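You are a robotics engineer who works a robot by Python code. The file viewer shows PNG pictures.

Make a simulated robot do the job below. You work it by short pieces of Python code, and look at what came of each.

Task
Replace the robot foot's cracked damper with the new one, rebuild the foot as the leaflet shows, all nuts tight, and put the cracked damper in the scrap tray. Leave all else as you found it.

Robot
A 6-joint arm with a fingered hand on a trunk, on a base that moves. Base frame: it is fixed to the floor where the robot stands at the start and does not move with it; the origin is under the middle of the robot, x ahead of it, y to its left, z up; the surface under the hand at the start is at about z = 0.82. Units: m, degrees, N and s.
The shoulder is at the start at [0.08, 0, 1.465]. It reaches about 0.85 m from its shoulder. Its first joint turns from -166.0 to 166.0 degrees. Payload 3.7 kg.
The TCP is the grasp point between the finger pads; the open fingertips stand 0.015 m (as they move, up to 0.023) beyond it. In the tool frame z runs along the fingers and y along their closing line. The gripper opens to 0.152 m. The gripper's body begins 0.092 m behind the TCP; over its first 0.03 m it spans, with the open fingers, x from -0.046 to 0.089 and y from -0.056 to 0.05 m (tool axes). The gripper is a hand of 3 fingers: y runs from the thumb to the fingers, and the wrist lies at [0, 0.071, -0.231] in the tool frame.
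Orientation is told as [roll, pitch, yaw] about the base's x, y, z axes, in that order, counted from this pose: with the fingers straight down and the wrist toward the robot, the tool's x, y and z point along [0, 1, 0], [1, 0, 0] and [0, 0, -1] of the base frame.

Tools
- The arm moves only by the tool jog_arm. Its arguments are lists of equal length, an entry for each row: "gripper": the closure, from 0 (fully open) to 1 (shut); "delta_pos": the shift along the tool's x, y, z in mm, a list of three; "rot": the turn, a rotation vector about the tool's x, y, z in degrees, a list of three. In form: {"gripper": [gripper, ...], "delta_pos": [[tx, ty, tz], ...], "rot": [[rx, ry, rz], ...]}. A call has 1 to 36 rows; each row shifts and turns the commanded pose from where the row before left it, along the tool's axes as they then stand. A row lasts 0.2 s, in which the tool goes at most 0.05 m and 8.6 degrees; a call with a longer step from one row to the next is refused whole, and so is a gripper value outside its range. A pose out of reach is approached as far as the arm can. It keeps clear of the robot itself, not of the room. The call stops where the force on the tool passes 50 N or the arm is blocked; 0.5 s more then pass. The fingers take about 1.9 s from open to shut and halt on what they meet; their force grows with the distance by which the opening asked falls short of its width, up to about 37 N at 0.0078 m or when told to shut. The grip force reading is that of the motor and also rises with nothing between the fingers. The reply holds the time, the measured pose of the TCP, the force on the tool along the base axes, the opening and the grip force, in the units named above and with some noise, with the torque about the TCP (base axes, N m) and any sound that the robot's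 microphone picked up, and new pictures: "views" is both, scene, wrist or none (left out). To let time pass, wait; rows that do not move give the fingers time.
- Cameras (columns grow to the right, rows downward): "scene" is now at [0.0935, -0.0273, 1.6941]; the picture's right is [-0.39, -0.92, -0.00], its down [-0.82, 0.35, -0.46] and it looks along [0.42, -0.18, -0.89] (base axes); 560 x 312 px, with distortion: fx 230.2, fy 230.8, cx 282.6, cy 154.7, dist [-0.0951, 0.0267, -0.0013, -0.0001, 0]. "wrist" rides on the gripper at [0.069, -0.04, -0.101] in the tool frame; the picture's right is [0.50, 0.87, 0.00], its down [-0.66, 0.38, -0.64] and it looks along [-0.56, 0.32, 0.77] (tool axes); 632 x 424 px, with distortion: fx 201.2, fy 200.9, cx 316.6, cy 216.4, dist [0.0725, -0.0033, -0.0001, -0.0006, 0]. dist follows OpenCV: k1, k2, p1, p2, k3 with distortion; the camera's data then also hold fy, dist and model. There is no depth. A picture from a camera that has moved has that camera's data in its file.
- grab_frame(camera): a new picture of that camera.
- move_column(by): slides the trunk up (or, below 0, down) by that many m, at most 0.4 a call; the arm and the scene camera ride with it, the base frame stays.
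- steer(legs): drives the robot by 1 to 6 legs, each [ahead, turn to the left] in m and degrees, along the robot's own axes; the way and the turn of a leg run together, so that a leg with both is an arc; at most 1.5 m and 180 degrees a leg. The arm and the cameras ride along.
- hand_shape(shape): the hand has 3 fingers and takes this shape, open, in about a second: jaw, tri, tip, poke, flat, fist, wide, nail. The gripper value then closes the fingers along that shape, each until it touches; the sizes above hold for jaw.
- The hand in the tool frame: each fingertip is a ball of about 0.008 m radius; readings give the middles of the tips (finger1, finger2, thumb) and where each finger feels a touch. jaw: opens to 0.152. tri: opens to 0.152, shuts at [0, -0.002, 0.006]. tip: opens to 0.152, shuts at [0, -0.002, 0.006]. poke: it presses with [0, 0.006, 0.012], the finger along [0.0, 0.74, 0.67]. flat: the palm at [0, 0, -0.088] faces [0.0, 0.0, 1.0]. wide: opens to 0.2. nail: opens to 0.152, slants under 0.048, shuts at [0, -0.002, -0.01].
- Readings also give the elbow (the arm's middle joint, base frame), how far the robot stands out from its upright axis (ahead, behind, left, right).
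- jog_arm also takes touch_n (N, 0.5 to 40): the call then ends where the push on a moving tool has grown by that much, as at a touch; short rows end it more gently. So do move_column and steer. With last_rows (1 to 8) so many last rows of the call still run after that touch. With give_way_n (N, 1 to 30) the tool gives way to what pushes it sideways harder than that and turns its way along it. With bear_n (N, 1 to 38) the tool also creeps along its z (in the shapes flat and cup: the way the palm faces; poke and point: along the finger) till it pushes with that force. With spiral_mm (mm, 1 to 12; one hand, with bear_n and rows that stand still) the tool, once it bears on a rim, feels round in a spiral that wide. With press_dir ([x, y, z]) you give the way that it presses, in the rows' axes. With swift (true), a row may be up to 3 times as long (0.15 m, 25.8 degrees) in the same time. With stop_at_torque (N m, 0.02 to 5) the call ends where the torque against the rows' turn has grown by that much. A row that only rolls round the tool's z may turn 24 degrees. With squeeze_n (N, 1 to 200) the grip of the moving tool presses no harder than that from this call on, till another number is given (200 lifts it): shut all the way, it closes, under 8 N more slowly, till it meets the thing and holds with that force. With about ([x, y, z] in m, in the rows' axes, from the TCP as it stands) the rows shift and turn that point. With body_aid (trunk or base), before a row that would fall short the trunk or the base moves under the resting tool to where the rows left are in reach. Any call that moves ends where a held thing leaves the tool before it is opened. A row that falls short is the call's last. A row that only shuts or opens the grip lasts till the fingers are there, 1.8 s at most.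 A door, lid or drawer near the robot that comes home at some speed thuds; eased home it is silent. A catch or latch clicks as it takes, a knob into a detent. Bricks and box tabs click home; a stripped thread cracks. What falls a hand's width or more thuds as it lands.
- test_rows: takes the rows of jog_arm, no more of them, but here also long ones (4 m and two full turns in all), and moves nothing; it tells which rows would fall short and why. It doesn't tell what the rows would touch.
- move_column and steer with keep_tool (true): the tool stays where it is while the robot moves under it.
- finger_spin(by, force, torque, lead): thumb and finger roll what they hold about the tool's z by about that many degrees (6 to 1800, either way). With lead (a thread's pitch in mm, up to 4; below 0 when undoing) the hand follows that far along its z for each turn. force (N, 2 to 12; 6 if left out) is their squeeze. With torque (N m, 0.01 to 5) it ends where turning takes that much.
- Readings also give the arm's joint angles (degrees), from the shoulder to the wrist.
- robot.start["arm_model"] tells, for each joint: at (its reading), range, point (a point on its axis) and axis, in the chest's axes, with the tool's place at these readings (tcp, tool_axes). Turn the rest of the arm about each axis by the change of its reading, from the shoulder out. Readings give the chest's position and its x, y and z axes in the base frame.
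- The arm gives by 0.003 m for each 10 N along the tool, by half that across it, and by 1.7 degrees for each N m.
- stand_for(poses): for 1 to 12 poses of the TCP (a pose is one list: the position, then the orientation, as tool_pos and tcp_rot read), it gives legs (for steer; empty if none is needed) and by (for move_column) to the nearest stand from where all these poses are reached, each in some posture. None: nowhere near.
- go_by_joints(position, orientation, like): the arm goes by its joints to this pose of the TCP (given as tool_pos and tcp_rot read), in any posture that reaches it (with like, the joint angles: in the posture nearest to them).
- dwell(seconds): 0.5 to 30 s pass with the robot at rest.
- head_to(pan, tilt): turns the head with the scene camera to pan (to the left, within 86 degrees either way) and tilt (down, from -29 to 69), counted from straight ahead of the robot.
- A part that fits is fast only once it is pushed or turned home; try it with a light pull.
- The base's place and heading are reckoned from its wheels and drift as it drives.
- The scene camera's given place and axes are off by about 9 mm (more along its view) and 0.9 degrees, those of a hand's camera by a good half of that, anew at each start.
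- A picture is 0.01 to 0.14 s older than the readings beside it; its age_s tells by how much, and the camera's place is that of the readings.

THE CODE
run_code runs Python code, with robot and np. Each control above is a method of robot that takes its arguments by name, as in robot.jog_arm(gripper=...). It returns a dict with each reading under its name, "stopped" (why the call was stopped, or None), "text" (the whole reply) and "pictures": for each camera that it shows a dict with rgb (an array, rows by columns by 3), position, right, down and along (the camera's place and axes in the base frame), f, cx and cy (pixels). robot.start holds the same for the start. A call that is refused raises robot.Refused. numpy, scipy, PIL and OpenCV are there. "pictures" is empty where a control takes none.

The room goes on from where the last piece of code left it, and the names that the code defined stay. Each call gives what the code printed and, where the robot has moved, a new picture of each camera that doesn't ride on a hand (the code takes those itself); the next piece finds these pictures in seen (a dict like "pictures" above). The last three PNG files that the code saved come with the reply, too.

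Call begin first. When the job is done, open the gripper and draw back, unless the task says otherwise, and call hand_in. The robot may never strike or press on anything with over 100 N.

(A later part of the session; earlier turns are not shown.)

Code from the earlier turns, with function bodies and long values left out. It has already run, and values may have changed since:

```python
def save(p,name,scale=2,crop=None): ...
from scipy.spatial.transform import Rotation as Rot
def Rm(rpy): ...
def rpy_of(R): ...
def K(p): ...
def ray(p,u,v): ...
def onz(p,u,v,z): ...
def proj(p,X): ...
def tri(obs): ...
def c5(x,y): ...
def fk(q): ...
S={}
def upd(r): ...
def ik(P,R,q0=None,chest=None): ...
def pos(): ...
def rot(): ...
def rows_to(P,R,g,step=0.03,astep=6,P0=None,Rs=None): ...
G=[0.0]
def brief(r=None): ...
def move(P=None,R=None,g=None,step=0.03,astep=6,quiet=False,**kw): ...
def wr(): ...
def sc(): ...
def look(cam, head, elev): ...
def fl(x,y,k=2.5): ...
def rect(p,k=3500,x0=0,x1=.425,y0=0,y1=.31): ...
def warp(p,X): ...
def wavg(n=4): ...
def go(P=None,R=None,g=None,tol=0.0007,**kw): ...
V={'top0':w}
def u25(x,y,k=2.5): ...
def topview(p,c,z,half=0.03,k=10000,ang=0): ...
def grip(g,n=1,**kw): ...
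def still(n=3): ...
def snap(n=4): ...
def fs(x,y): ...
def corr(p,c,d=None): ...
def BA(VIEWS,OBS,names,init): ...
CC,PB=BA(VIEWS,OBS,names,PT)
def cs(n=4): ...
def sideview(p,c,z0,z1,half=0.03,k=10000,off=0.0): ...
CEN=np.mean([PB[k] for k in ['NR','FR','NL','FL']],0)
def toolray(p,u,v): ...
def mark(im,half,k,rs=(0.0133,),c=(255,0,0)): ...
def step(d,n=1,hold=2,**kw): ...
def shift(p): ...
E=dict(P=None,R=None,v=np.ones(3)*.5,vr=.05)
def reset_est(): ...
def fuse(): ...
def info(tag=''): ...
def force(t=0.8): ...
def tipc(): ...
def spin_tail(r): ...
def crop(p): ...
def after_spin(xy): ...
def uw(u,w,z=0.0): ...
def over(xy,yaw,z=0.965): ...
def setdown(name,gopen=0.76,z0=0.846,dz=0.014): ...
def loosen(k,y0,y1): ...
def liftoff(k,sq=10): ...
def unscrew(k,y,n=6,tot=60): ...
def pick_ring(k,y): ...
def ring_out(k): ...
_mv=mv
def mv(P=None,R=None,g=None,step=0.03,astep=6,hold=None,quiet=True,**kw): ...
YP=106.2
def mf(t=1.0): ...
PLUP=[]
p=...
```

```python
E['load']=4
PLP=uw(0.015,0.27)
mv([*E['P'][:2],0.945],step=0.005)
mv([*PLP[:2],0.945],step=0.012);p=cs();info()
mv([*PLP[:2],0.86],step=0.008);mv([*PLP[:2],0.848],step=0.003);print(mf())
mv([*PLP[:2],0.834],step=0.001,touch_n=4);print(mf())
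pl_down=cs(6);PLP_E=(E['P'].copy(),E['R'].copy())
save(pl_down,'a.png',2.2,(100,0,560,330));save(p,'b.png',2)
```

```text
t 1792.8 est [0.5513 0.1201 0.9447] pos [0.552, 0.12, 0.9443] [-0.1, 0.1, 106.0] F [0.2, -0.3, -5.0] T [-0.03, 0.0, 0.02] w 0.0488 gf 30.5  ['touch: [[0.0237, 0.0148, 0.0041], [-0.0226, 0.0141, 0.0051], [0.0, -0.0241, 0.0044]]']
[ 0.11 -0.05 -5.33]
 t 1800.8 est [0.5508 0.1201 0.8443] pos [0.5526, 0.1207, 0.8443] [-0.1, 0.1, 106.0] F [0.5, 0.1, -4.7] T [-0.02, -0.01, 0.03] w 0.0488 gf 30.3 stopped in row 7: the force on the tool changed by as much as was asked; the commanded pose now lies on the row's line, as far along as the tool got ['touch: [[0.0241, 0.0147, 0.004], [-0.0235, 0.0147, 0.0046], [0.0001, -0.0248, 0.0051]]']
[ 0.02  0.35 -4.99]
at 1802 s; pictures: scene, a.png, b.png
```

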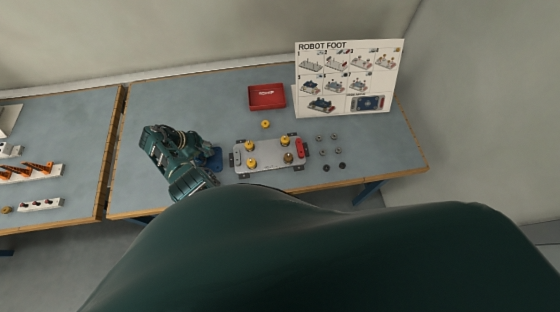

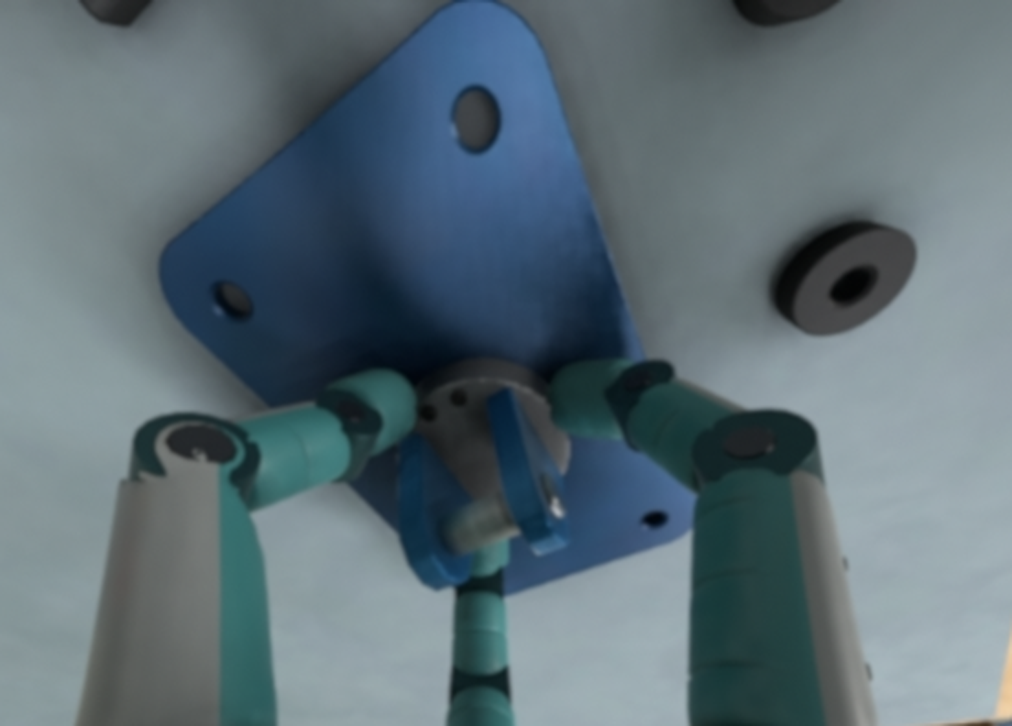

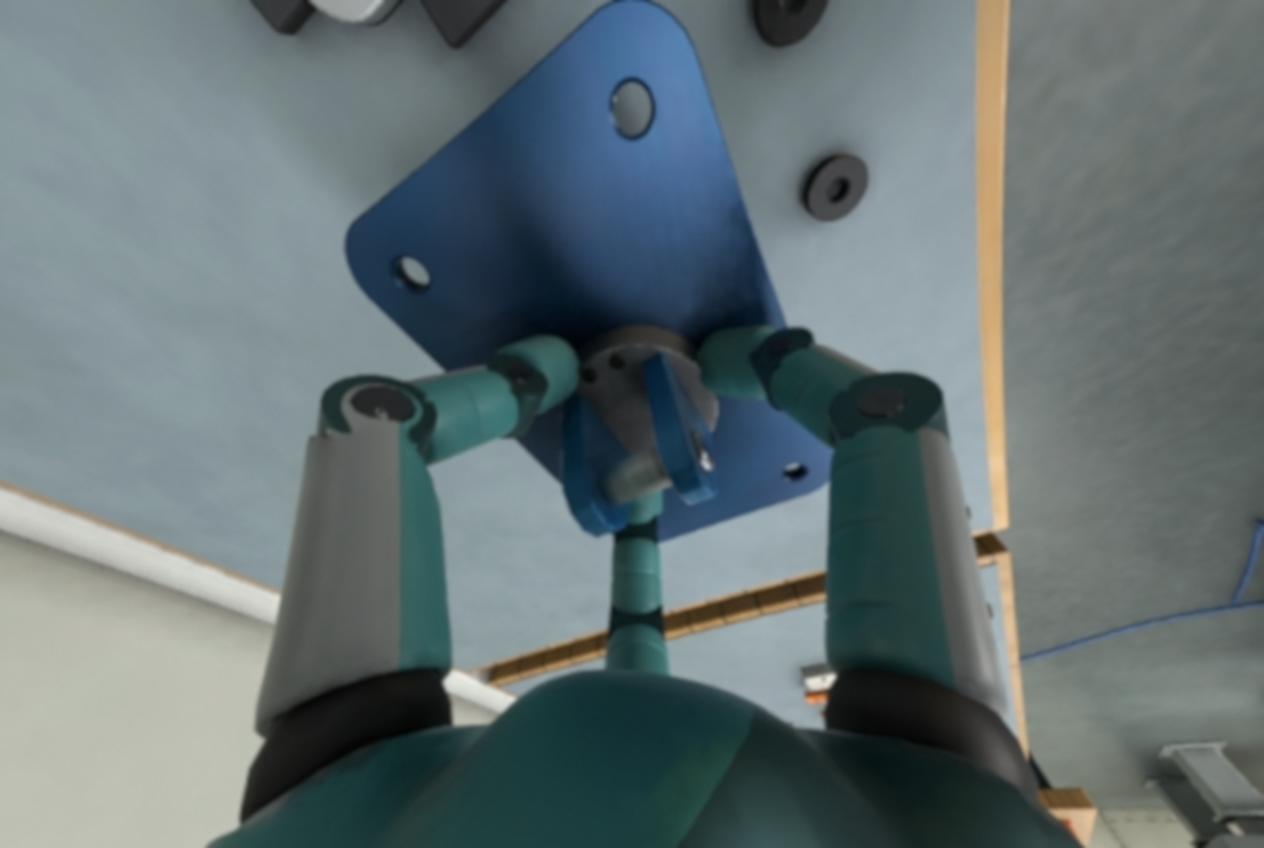

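```python
E['load']=-10
for i in range(5):
    mv(E['P']+[0,0,-0.0007]);f=mf(0.6);print(E['P'],f)
    if f[2]>-1.5: break
PLP_E=(E['P'].copy(),E['R'].copy())
grip(0.52);grip(0.52,2);info();E['load']=0
pl_free=cs(6)
mv(E['P']+[0,0,0.06],step=0.006);mv([*E['P'][:2],0.955],115)
G[0]=0.3;over(uw(0,0.0),115,0.955);p=cs(6);save(p,'a.png',2.5);V['damp']=p
```

```text
[0.5508 0.1201 0.8436] [-0.66  0.11 -3.09]
[0.5508 0.1201 0.8429] [0.66 1.93 0.06]
 t 1808.0 est [0.5508 0.1201 0.8429] pos [0.5509, 0.1197, 0.8437] [-0.1, -0.1, 106.2] F [1.0, 0.1, 1.4] T [0.05, 0.04, 0.01] w 0.0731 gf 0.1  ['touch: [[0.0381, 0.0239, 0.0169], -, -]']
at 1815 s; pictures: scene, a.png
```

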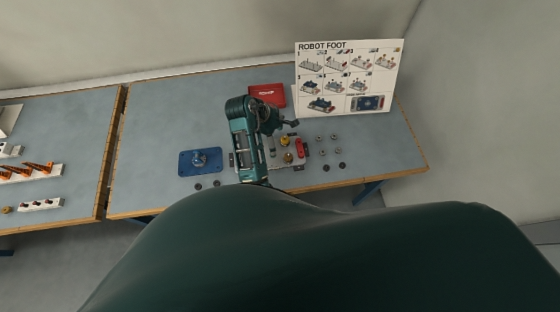

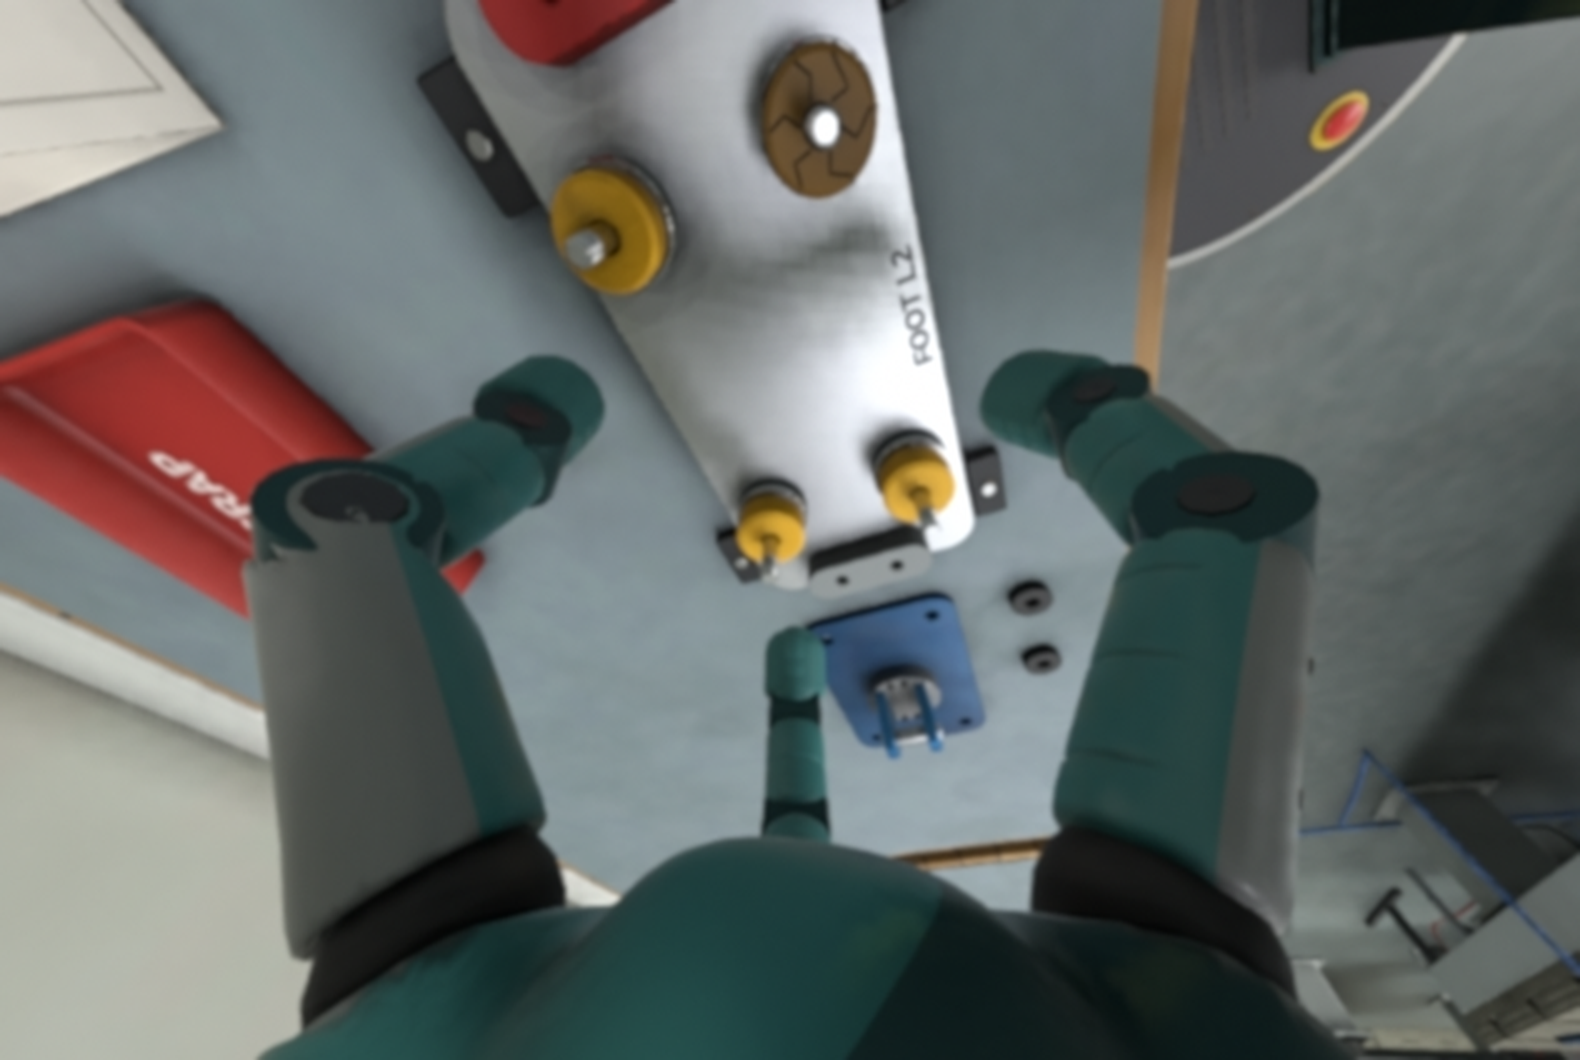

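```python
T0,T1,T2=[corr(V['top%d'%i],CC) for i in range(3)];PD=V['damp'];PR=V['rings']
print(tri([(T2,*u25(777,658)),(T0,*u25(652,565)),(T1,*u25(530,578)),(PR,*u25(553,563))]))
print(tri([(T2,*u25(567,728)),(T1,*u25(183,575)),(PR,*u25(131,487))]))
print(tri([(T2,*u25(738,755)),(T0,*u25(566,656))]))
print([onz(T2,*u25(*a),0.85) for a in [(590,640),(777,658),(567,728),(738,755)]])
for h in [1.40,1.33,1.28,1.24,1.2]:
    ch=[-0.0005,0.0004,h];print('h',h)
    for P in [[.608,-.175,.837],[.608,-.175,.93],[.72,-.22,.84],[.72,-.22,.90]]:
        o=[]
        for pitch in [0,-15,-30]:
            ok=[y for y in range(40,170,10) if ik(P,Rot.from_euler('y',pitch,degrees=True).as_matrix()@Rm([0,0,y]),[10,30,0,60,-30,-80,-100],ch)[1]<.5]
            o.append((ok[0],ok[-1]) if ok else None)
        print('  ',P,o)
save(sideview(PD,PB['NL'],0.83,0.91,off=0.017),'a.png',1)
```

```text
(array([ 0.7155, -0.1404,  0.8128]), [array([-0.5,  0.6]), array([-0. , -0.7]), array([0.8, 0.3]), array([0.1, 0.1])])
(array([ 0.769 , -0.3197,  0.8542]), [array([-0.6,  0.2]), array([0.1, 0.6]), array([ 1.6, -0.5])])
(array([ 0.8273, -0.1709,  0.8437]), [array([-0.4, -0.2]), array([0.4, 0.3])])
[array([ 0.6527, -0.2827,  0.85  ]), array([ 0.6649, -0.1421,  0.85  ]), array([ 0.7755, -0.3211,  0.85  ]), array([ 0.816 , -0.1696,  0.85  ])]
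h 1.4
   [0.608, -0.175, 0.837] [(120, 150), (70, 150), (40, 150)]
   [0.608, -0.175, 0.93] [(80, 150), (40, 150), (40, 150)]
   [0.72, -0.22, 0.84] [None, None, None]
   [0.72, -0.22, 0.9] [None, None, (130, 160)]
h 1.33
   [0.608, -0.175, 0.837] [(90, 150), (40, 150), (40, 150)]
   [0.608, -0.175, 0.93] [(60, 150), (40, 150), (40, 150)]
   [0.72, -0.22, 0.84] [None, None, (120, 150)]
   [0.72, -0.22, 0.9] [None, (130, 150), (80, 150)]
h 1.28
   [0.608, -0.175, 0.837] [(70, 150), (40, 150), (40, 150)]
   [0.608, -0.175, 0.93] [(50, 150), (60, 150), (50, 150)]
   [0.72, -0.22, 0.84] [None, (130, 150), (80, 150)]
   [0.72, -0.22, 0.9] [None, (110, 150), (60, 150)]
h 1.24
   [0.608, -0.175, 0.837] [(60, 150), (40, 150), (40, 150)]
   [0.608, -0.175, 0.93] [(70, 150), (70, 150), (60, 150)]
   [0.72, -0.22, 0.84] [None, (110, 150), (60, 150)]
   [0.72, -0.22, 0.9] [None, (100, 150), (50, 150)]
h 1.2
   [0.608, -0.175, 0.837] [(50, 150), (60, 150), (50, 150)]
   [0.608, -0.175, 0.93] [(80, 150), (80, 150), (70, 150)]
   [0.72, -0.22, 0.84] [None, (100, 150), (50, 150)]
   [0.72, -0.22, 0.9] [None, (90, 150), (40, 150)]
at 1815 s; pictures: a.png
```

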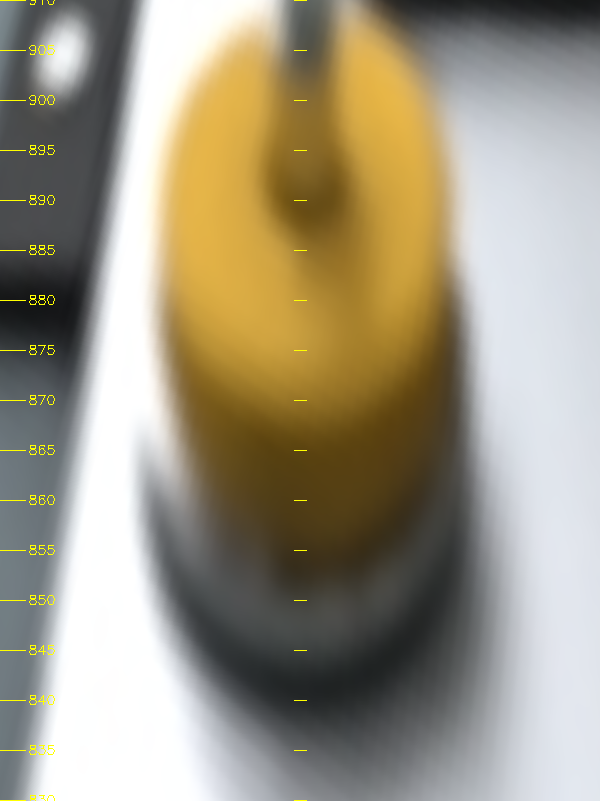

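```python
xy=PB['NR'][:2];G[0]=0.69
over(xy,130,0.95);mv([*xy,0.915],130,step=0.015);mv([*xy,0.8675],130,step=0.004,touch_n=3);info()
a=cs()
if not S['stopped']:
    grip(1.0,1,squeeze_n=8);grip(1.0,3);info();print(tipc());b=cs(6);DREF=b
    DUP=[]
    for dz in [0.006,0.012,0.012,0.008,0.008]:
        mv(E['P']+[0,0,dz],step=0.002,touch_n=5);info();p=cs(6);p['E']=E['P'].copy();DUP.append(p)
        if S['stopped']: break
    save(np.vstack([np.hstack([x['rgb'][120:260,245:390] for x in r_]) for r_ in ([a,b,DUP[0]],DUP[-3:])]),'a.png',3.5)
```

```text
t 1821.1 est [ 0.4186 -0.1971  0.8672] pos [0.4196, -0.197, 0.8662] [0.1, 0.1, 130.2] F [-0.1, -1.3, 0.3] T [0.01, -0.02, 0.05] w 0.0472 gf 0.1  []
 t 1823.1 est [ 0.4186 -0.1971  0.8672] pos [0.4196, -0.197, 0.8662] [0.1, 0.1, 130.2] F [0.0, -0.9, -0.5] T [0.0, 0.0, -0.01] w 0.0314 gf 5.2  ['touch: [[0.0148, 0.0076, 0.0055], [-0.0134, 0.0082, 0.006], [-0.0012, -0.0174, 0.0047]]']
(array([-0.3523, -0.3058]), np.float64(22.498653758020474), np.float64(5.7))
 t 1824.7 est [ 0.4187 -0.1973  0.8733] pos [0.419, -0.1984, 0.8736] [0.1, 0.0, 130.2] F [-1.5, 2.2, -0.9] T [0.0, -0.04, -0.02] w 0.0299 gf 7.7  ['touch: [[0.0145, 0.008, 0.0051], [-0.0154, 0.0094, 0.0058], [-0.0014, -0.0161, 0.0065]]']
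 t 1826.7 est [ 0.4186 -0.1975  0.8853] pos [0.4185, -0.1983, 0.8853] [0.1, 0.1, 130.2] F [-0.6, 0.6, -1.1] T [0.02, 0.01, 0.0] w 0.0299 gf 8.1  ['touch: [[0.015, 0.0079, 0.006], [-0.0145, 0.0089, 0.0071], [-0.0012, -0.0157, 0.0063]]']
 t 1828.7 est [ 0.4187 -0.1977  0.8972] pos [0.4189, -0.1987, 0.897] [0.1, 0.0, 130.2] F [-1.0, 0.5, -0.3] T [0.04, 0.02, -0.02] w 0.0299 gf 7.4  ['touch: [[0.0137, 0.0086, 0.0056], [-0.0135, 0.0093, 0.0055], [-0.0006, -0.0158, 0.0056]]']
 t 1830.3 est [ 0.4187 -0.1976  0.9052] pos [0.4185, -0.1974, 0.9049] [0.1, 0.1, 130.2] F [-0.3, 0.6, -0.1] T [0.0, 0.0, 0.03] w 0.0301 gf 5.7  ['touch: [[0.0135, 0.0087, 0.0072], [-0.0137, 0.0092, 0.0063], [-0.0013, -0.0168, 0.0066]]']
 t 1831.9 est [ 0.4187 -0.1979  0.9133] pos [0.4189, -0.1995, 0.914] [0.1, 0.1, 130.2] F [0.0, -0.2, 0.0] T [-0.02, 0.01, 0.02] w 0.0301 gf 5.5  ['touch: [[0.014, 0.0083, 0.0055], [-0.014, 0.0093, 0.0061], [0.0003, -0.0171, 0.0057]]']
at 1832 s; pictures: scene, a.png
```

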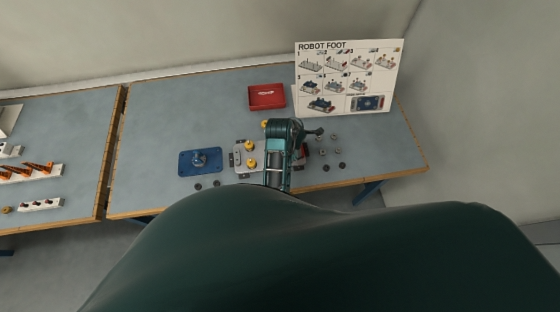

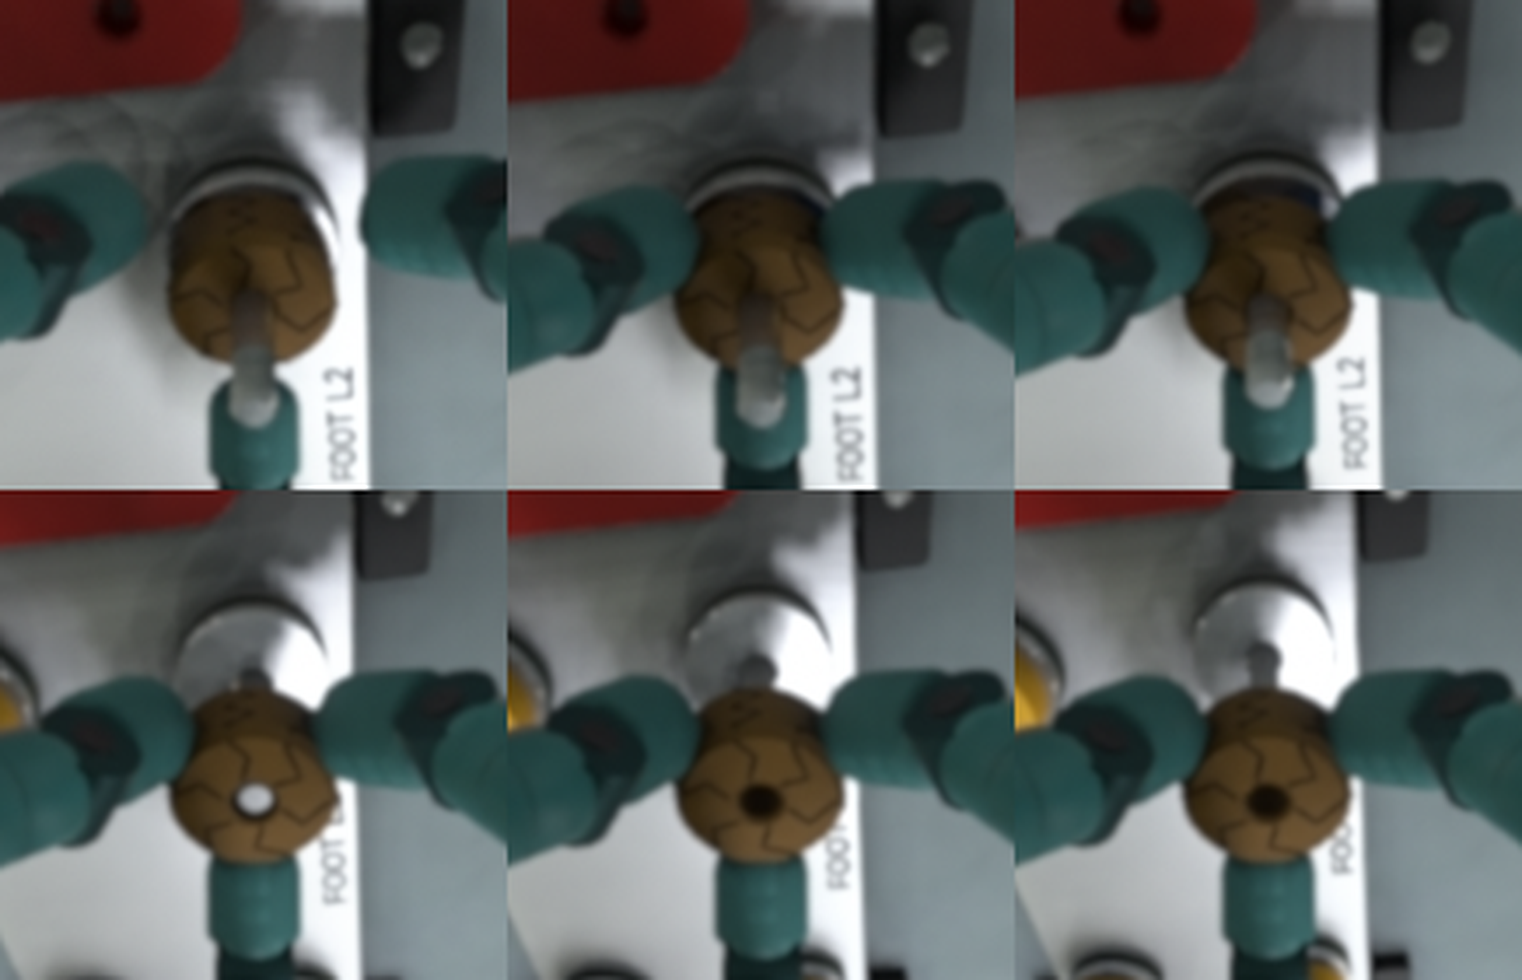

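```python
mv([*E['P'][:2],0.925],step=0.003);mv([*E['P'][:2],0.94],step=0.005);p=cs(6);p['E']=E['P'].copy();DUP.append(p)
mv([*E['P'][:2],0.955],step=0.008)
mv([0.60,-0.20,0.955],130,step=0.02)
r=upd(robot.move_column(by=-0.135,keep_tool=True));info();print(S['chest position'],S['stands out'],S['elbow']);reset_est()
RT=Rot.from_euler('y',-22,degrees=True).as_matrix()@Rm([0,0,130])
for P in [[.68,-.22,.95],[.73,-.225,.93],[.73,-.225,.845]]: print(ik(P,RT))
mv([.68,-.215,.95],RT,step=0.015,astep=4);info();p=cs(6);V['tray']=p
save(p,'a.png',2.2);save(mark(topview(p,[.73,-.225],0.85,0.12,4000),0.12,4000,(0.045,)),'b.png',1)
```

```text
t 1840.7 est [ 0.6    -0.2     0.9552] pos [0.6017, -0.1991, 0.9571] [0.1, 0.1, 130.2] F [0.4, -0.7, -0.1] T [0.01, 0.0, -0.03] w 0.0307 gf 5.3  ['touch: [[0.0134, 0.0079, 0.0065], [-0.0142, 0.009, 0.0051], [-0.0006, -0.0175, 0.0046]]']
[-0.0002, 0.0011, 1.2665] [0.654, 0.268, 0.304, 0.304] [0.3375, -0.0787, 1.0564]
(array([  19.5,   43.1,    0. ,   78.2,  -15.1,  -66.9, -144.2]), 0.0)
(array([  18.3,   51.6,    0. ,   55.8,  -18.6,  -53.9, -138.4]), 0.0)
(array([  18.3,   51.3,    0. ,   37.9,  -25.3,  -37. , -128.9]), 0.0)
 t 1842.6 est [ 0.6797 -0.2156  0.9494] pos [0.6792, -0.2164, 0.9486] [-17.0, 13.9, 127.7] F [0.6, -0.5, -0.2] T [-0.02, 0.0, -0.02] w 0.0307 gf 6.0  ['touch: [[0.0132, 0.0076, 0.0052], [-0.0145, 0.009, 0.0053], [-0.0013, -0.017, 0.0046]]']
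at 1843 s; pictures: scene, a.png, b.png
```

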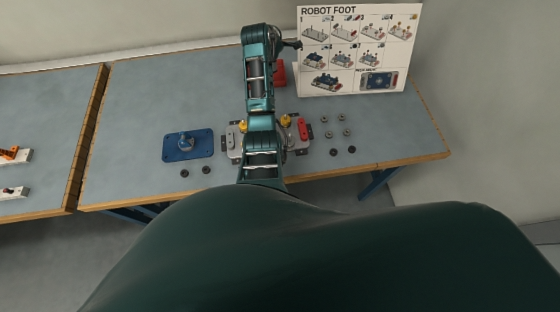

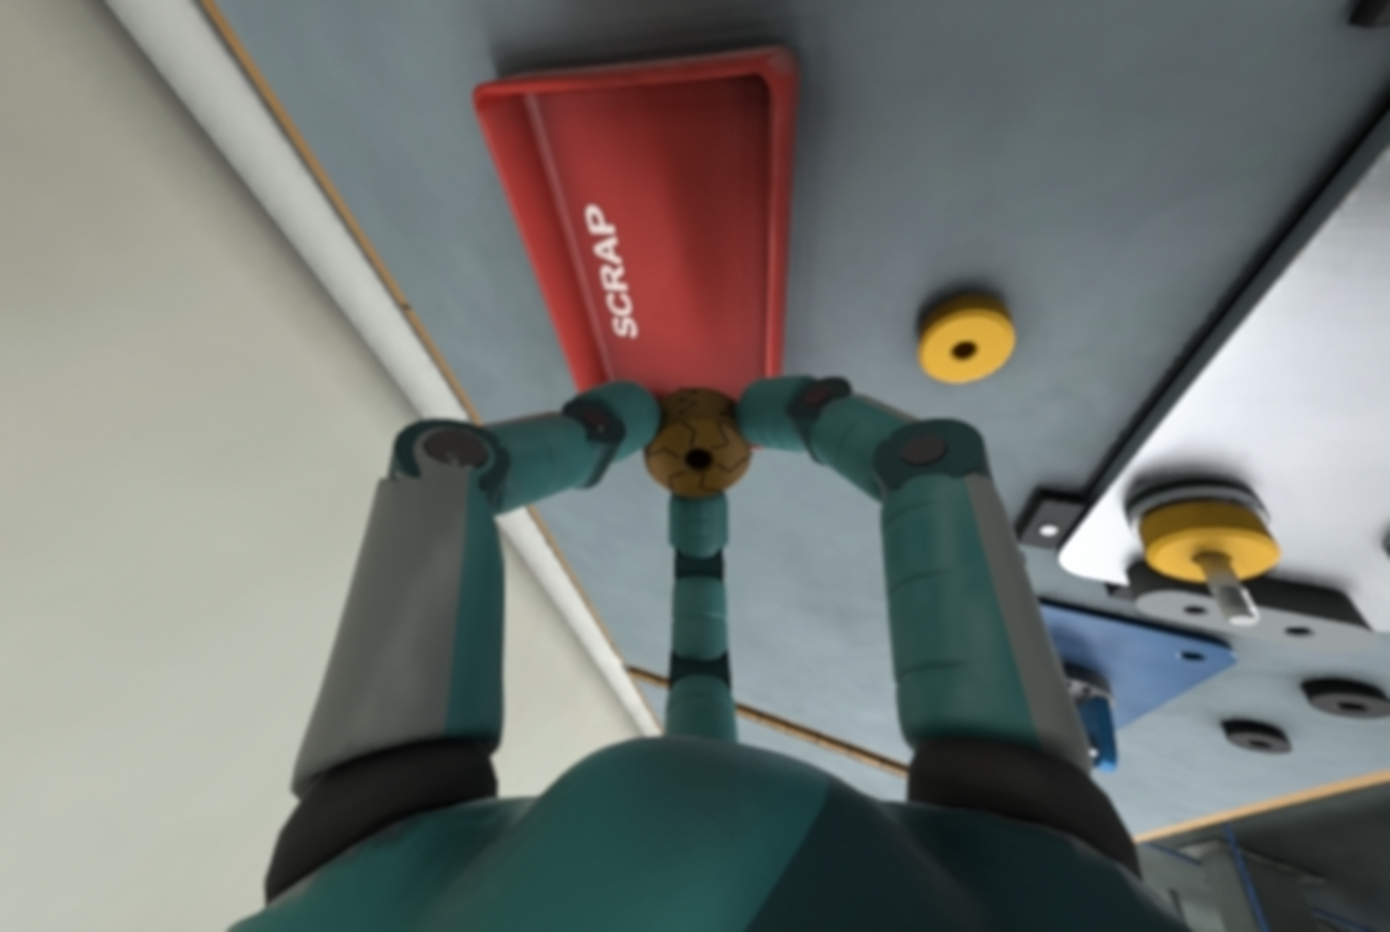

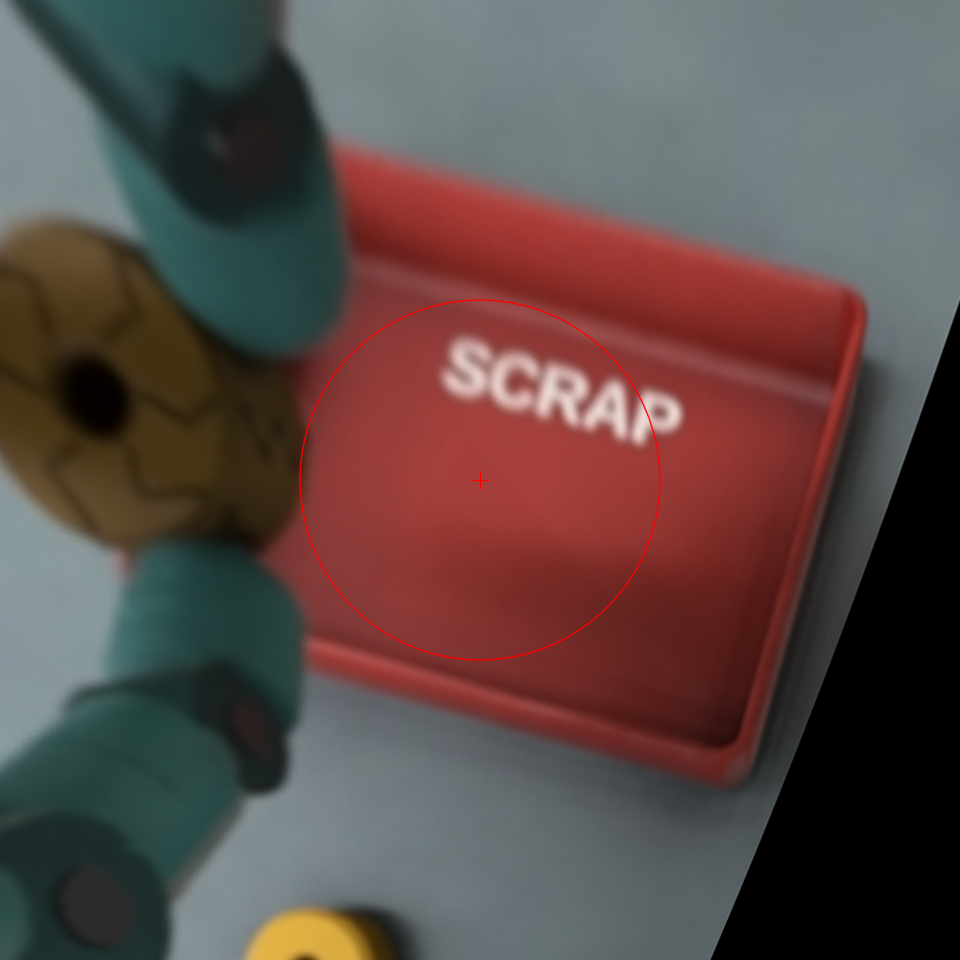

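```python
RT=Rot.from_euler('y',-20,degrees=True).as_matrix()@Rm([0,0,143])
for P in [[.745,-.228,.93],[.745,-.228,.84]]: print(ik(P,RT))
assert ik([.745,-.228,.84],RT)[1]<.5 and ik([.745,-.228,.93],RT)[1]<.5
mv([.745,-.228,.93],RT,step=0.015,astep=4);mv([.745,-.228,.885],RT,step=0.008);a=cs()
mv([.745,-.228,.838],RT,step=0.002,touch_n=2);info();b=cs()
save(np.hstack([x['rgb'][40:300,180:460] for x in (a,b)]),'a.png',3)
```

```text
(array([  19.3,   55.9,    0. ,   46.8,   -9.5,  -46.3, -154.7]), 0.0)
(array([  19.3,   61.9,    0. ,   13.5,  -21. ,  -19.5, -141.5]), 2.3)
Traceback (most recent call last):
  File "code44", line 4, in <module>
    assert ik([.745,-.228,.84],RT)[1]<.5 and ik([.745,-.228,.93],RT)[1]<.5
           ^^^^^^^^^^^^^^^^^^^^^^^^^^^^^^^^^^^^^^^^^^^^^^^^^^^^^^^^^^^^^^^
AssertionError
at 1843 s; pictures: none, as the robot has not moved
```

```python
r=upd(robot.move_column(by=-0.035,keep_tool=True));info();print(S['chest position'],S['elbow']);reset_est()
print(ik([.745,-.228,.84],RT),ik([.745,-.228,.93],RT))
assert ik([.745,-.228,.84],RT)[1]<.5 and ik([.745,-.228,.93],RT)[1]<.5
mv([.745,-.228,.93],RT,step=0.015,astep=4);mv([.745,-.228,.885],RT,step=0.008);a=cs()
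mv([.745,-.228,.838],RT,step=0.002,touch_n=2);info();b=cs();print(S['elbow'])
save(np.hstack([x['rgb'][40:300,180:460] for x in (a,b)]),'a.png',3)
```

```text
t 1843.8 est [ 0.6797 -0.2156  0.9494] pos [0.6794, -0.2153, 0.9483] [-17.1, 13.8, 127.9] F [-0.2, -0.6, 0.0] T [-0.02, 0.01, 0.0] w 0.0307 gf 5.3  ['touch: [[0.0137, 0.0081, 0.0057], [-0.0136, 0.0098, 0.0056], [-0.0014, -0.0167, 0.005]]']
[0.0005, -0.0005, 1.2318] [0.3337, -0.0862, 1.0164]
(array([  19.2,   55.7,    0. ,   35.1,  -12.3,  -34.7, -151.1]), 0.0) (array([  19.2,   56.9,    0. ,   52.1,   -8.8,  -52.6, -155.9]), 0.0)
 t 1852.8 est [ 0.7449 -0.2281  0.8471] pos [0.7448, -0.2286, 0.8471] [-12.3, 15.8, 141.2] F [0.4, -0.1, -0.4] T [-0.03, 0.01, 0.0] w 0.0296 gf 7.2 stopped in row 22: the force on the tool changed by as much as was asked; the commanded pose now lies on the row's line, as far along as the tool got ['touch: [[0.0132, 0.0065, 0.0059], [-0.0143, 0.0087, 0.0056], [-0.0007, -0.0167, 0.0053]]']
 t 1852.8 est [ 0.7449 -0.2281  0.8471] pos [0.7448, -0.2286, 0.8471] [-12.3, 15.8, 141.2] F [0.4, -0.1, -0.4] T [-0.03, 0.01, 0.0] w 0.0296 gf 7.2 stopped in row 22: the force on the tool changed by as much as was asked; the commanded pose now lies on the row's line, as far along as the tool got ['touch: [[0.0132, 0.0065, 0.0059], [-0.0143, 0.0087, 0.0056], [-0.0007, -0.0167, 0.0053]]']
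[0.3646, -0.1024, 1.0689]
at 1853 s; pictures: scene, a.png
```

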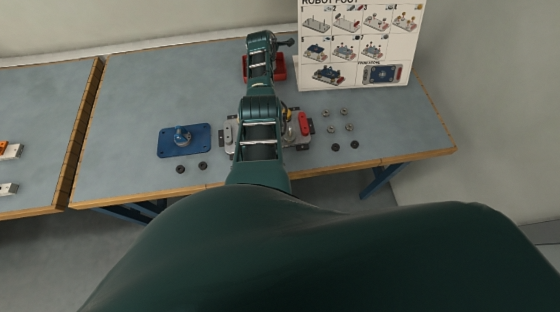

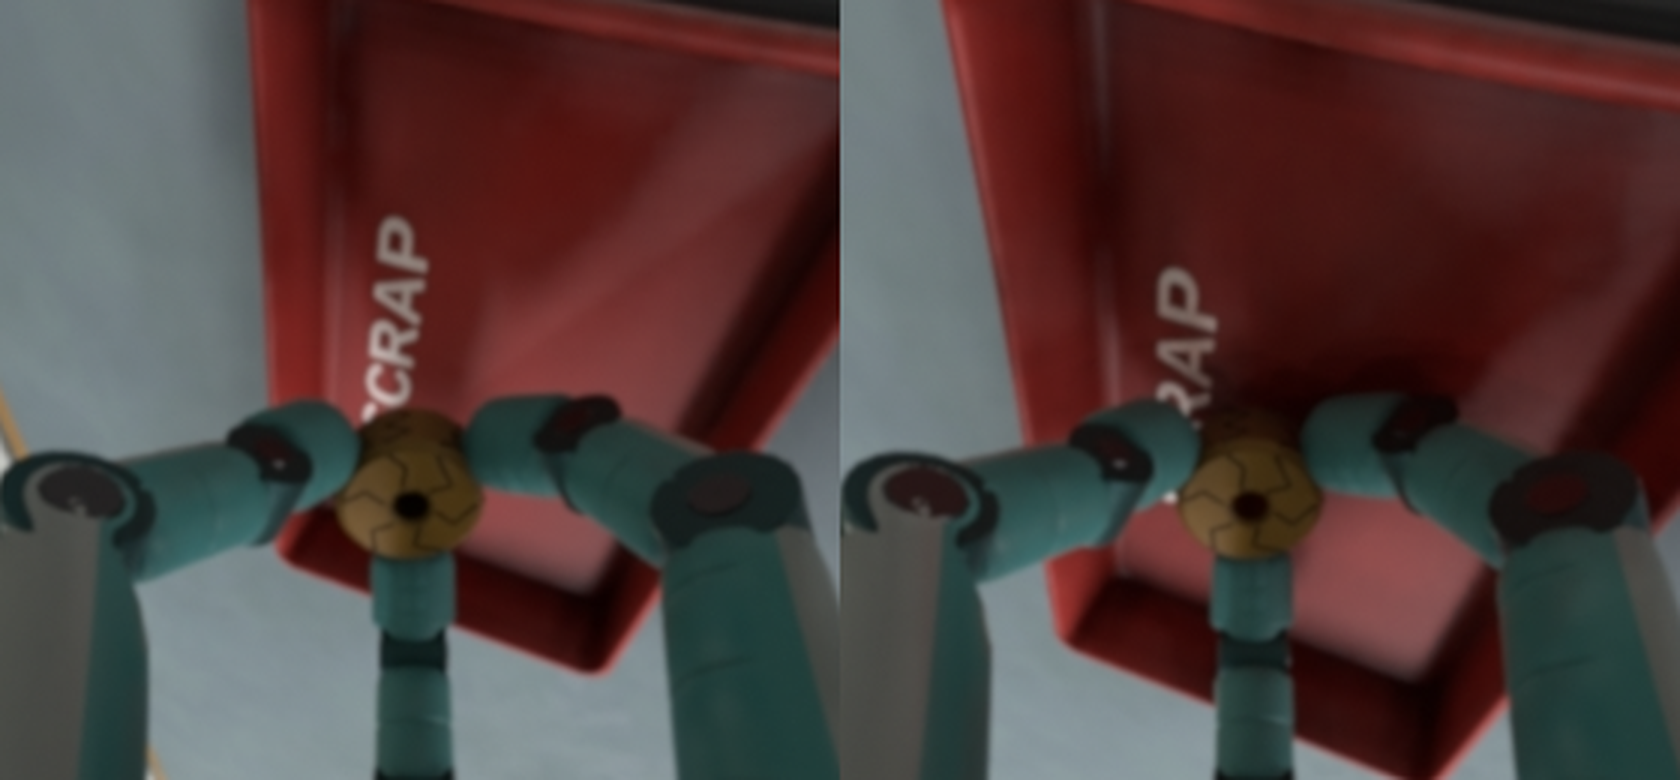

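```python
mv(E['P']+[0,0,0.002]);grip(0.72);grip(0.72,2);info()
mv(E['P']+[-0.005,0,0.04],step=0.005);a=cs();mv([.72,-.225,.94],step=0.012);b=cs()
NEW=PB['new'].copy()
mv([*NEW[:2],0.94],125,g=0.68,step=0.015,astep=4)
r=upd(robot.move_column(by=0.10,keep_tool=True));print(S['chest position']);reset_est()
mv([*NEW[:2],0.90],125,step=0.01);mv([*NEW[:2],0.875],125,step=0.008);p=cs(6);info()
save(np.hstack([x['rgb'][40:300,180:460] for x in (a,b)]),'a.png',3)
save(mark(topview(p,NEW,0.8375,0.03,10000),0.03,10000,(0.017,)),'b.png',1)
```

```text
t 1856.0 est [ 0.745  -0.228   0.8478] pos [0.7447, -0.2274, 0.849] [-12.3, 15.8, 141.2] F [-0.5, 0.0, 1.0] T [0.0, 0.0, 0.0] w 0.0416 gf 0.1  ['touch: [[0.0225, 0.0192, 0.0148], -, -]']
[-0.0003, -0.0009, 1.3319]
 t 1867.6 est [ 0.6075 -0.1744  0.8757] pos [0.6073, -0.1734, 0.8773] [0.1, 0.0, 124.9] F [-0.3, -0.3, 0.3] T [0.03, -0.01, -0.01] w 0.0469 gf 0.1  []
at 1868 s; pictures: scene, a.png, b.png
```

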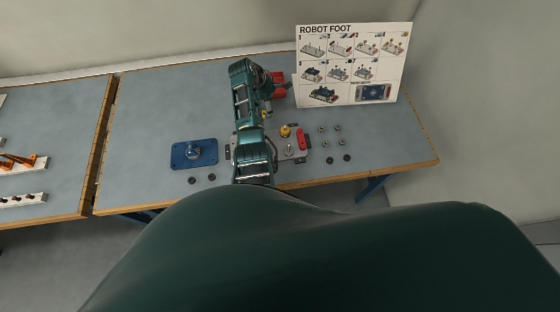

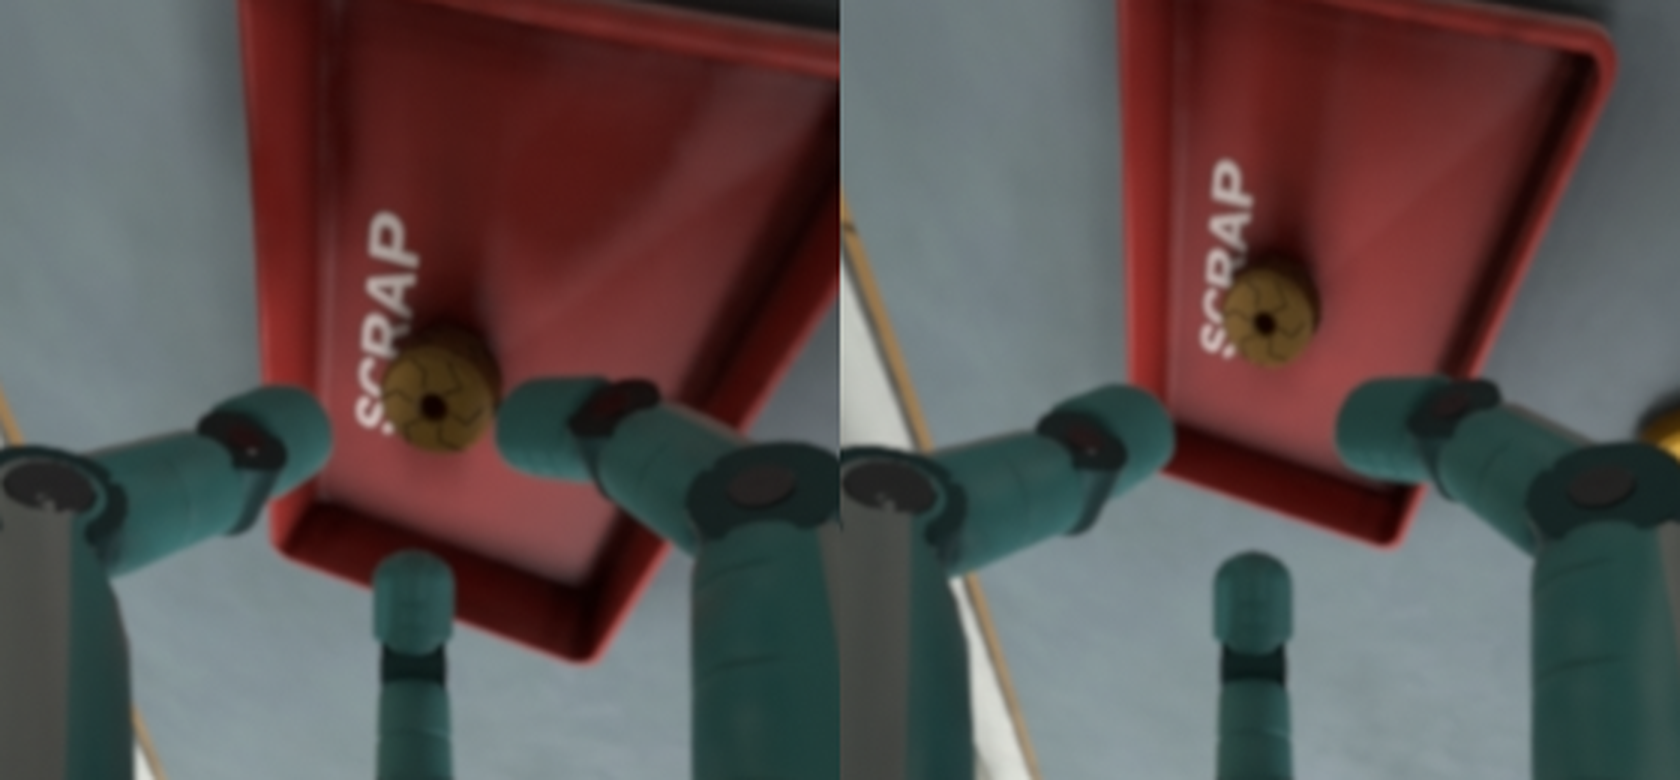

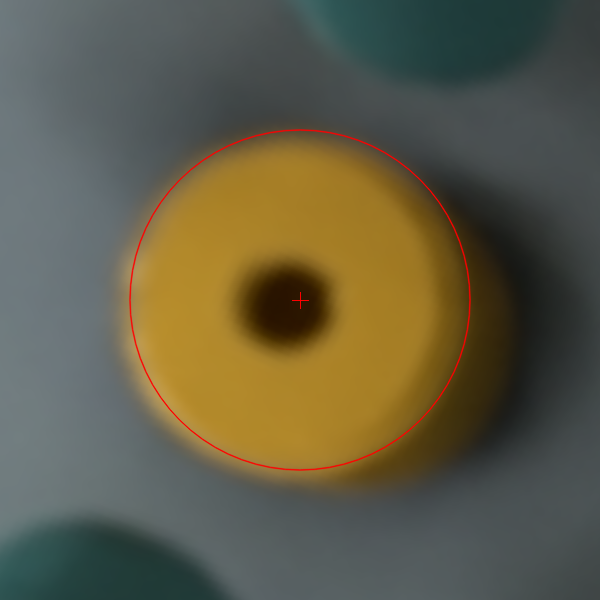

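```python
xy=NEW[:2]+[-0.0004,0.001]
mv([*xy,0.86],125,step=0.005);mv([*xy,0.8375],125,step=0.003,touch_n=3);info()
grip(1.0,1,squeeze_n=8);grip(1.0,3);info();print(tipc());a=cs()
mv(E['P']+[0,0,0.02],step=0.004);mv([*xy,0.95],125,step=0.012);info()
r=upd(robot.move_column(by=0.068,keep_tool=True));print(S['chest position']);reset_est()
mv([0.5,-0.19,0.955],130,step=0.02)
Pd=DUP[-1]['E'];print(Pd)
mv([*Pd[:2],0.955],130,step=0.015);mv(Pd,130,step=0.005);p=cs(6);info()
save(np.hstack([x['rgb'][130:250,260:375] for x in (DUP[-1],p)]),'a.png',7)
```

```text
t 1871.5 est [ 0.607  -0.1739  0.8375] pos [0.6061, -0.1742, 0.8375] [0.1, 0.0, 124.9] F [0.2, 0.1, 0.1] T [0.0, 0.0, 0.0] w 0.0469 gf 0.0  []
 t 1873.7 est [ 0.607  -0.1739  0.8375] pos [0.606, -0.1741, 0.8375] [0.1, 0.0, 124.9] F [0.1, -0.1, -0.2] T [0.0, 0.01, 0.05] w 0.0299 gf 8.5  ['touch: [[0.015, 0.0074, 0.0062], [-0.0136, 0.0076, 0.0061], [-0.0006, -0.0177, 0.0061]]']
(array([ 0.0655, -1.7712]), np.float64(22.729978486646452), np.float64(5.833333333333333))
 t 1878.5 est [ 0.6071 -0.1736  0.9498] pos [0.6064, -0.1727, 0.9492] [0.1, 0.0, 124.9] F [0.1, -0.2, -0.9] T [-0.02, 0.03, 0.01] w 0.0299 gf 8.0  ['touch: [[0.0147, 0.0069, 0.0055], [-0.0139, 0.0087, 0.0064], [-0.0011, -0.0175, 0.0064]]']
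[0.001, -0.0002, 1.3982]
[ 0.4185 -0.198   0.94  ]
 t 1886.7 est [ 0.4186 -0.1978  0.9399] pos [0.4188, -0.197, 0.9397] [-0.2, 0.2, 129.9] F [-0.1, 0.1, -0.4] T [-0.02, 0.02, 0.01] w 0.0293 gf 8.1  ['touch: [[0.0146, 0.0072, 0.0055], [-0.0145, 0.0096, 0.006], [-0.0009, -0.0184, 0.006]]']
at 1887 s; pictures: scene, a.png
```

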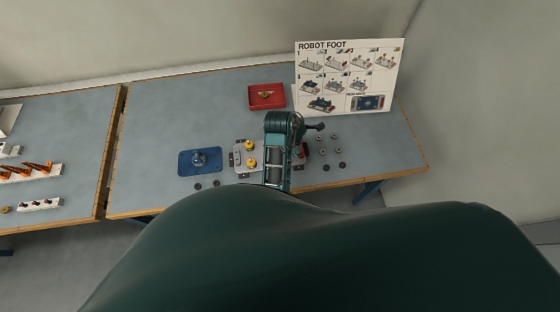

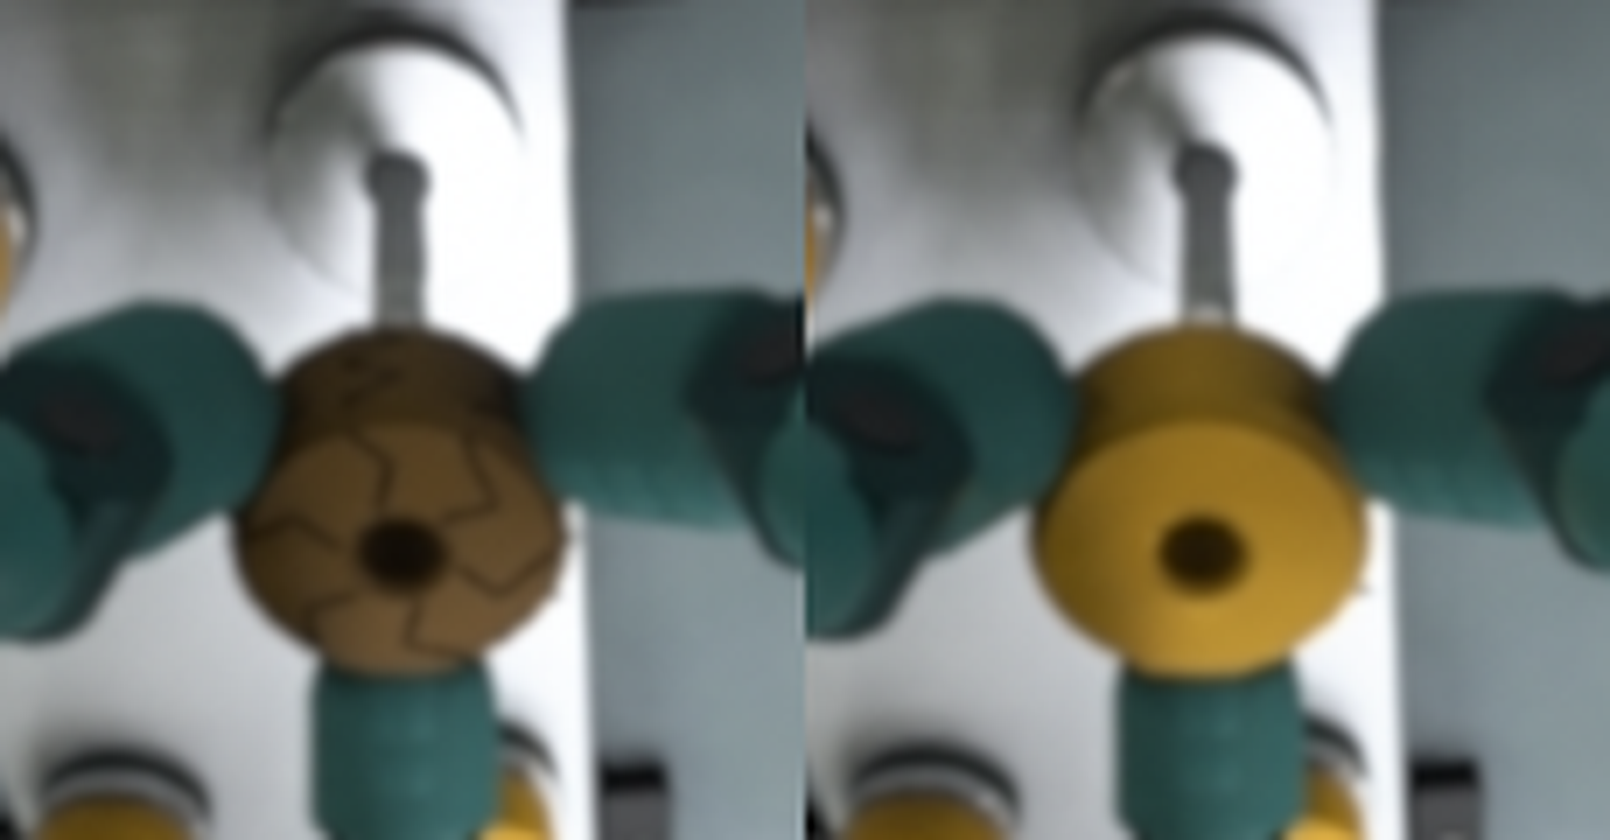

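```python
mv(E['P']+[-0.0009,-0.0002,-0.022],step=0.004);p=cs(6)
mv([*E['P'][:2],0.903],step=0.001,touch_n=2.5);info();q=cs(6);print(mf(0.6))
save(np.vstack([np.hstack([x['rgb'][140:245,260:375] for x in r_]) for r_ in ((DUP[4],p),(DUP[3],q))]),'a.png',5)
```

```text
t 1891.5 est [ 0.418 -0.198  0.909] pos [0.4169, -0.1977, 0.909] [-0.2, 0.2, 129.9] F [-0.3, 0.2, -0.1] T [0.01, 0.0, 0.02] w 0.0299 gf 7.1 stopped in row 11: the force on the tool changed by as much as was asked; the commanded pose now lies on the row's line, as far along as the tool got ['touch: [[0.0158, 0.0071, 0.0057], [-0.0137, 0.0092, 0.0063], [-0.0016, -0.0164, 0.0054]]']
 t 1891.5 est [ 0.418 -0.198  0.909] pos [0.4169, -0.1977, 0.909] [-0.2, 0.2, 129.9] F [-0.3, 0.2, -0.1] T [0.01, 0.0, 0.02] w 0.0299 gf 7.1 stopped in row 11: the force on the tool changed by as much as was asked; the commanded pose now lies on the row's line, as far along as the tool got ['touch: [[0.0158, 0.0071, 0.0057], [-0.0137, 0.0092, 0.0063], [-0.0016, -0.0164, 0.0054]]']
[ 0.29  0.03 -0.24]
at 1892 s; pictures: scene, a.png
```

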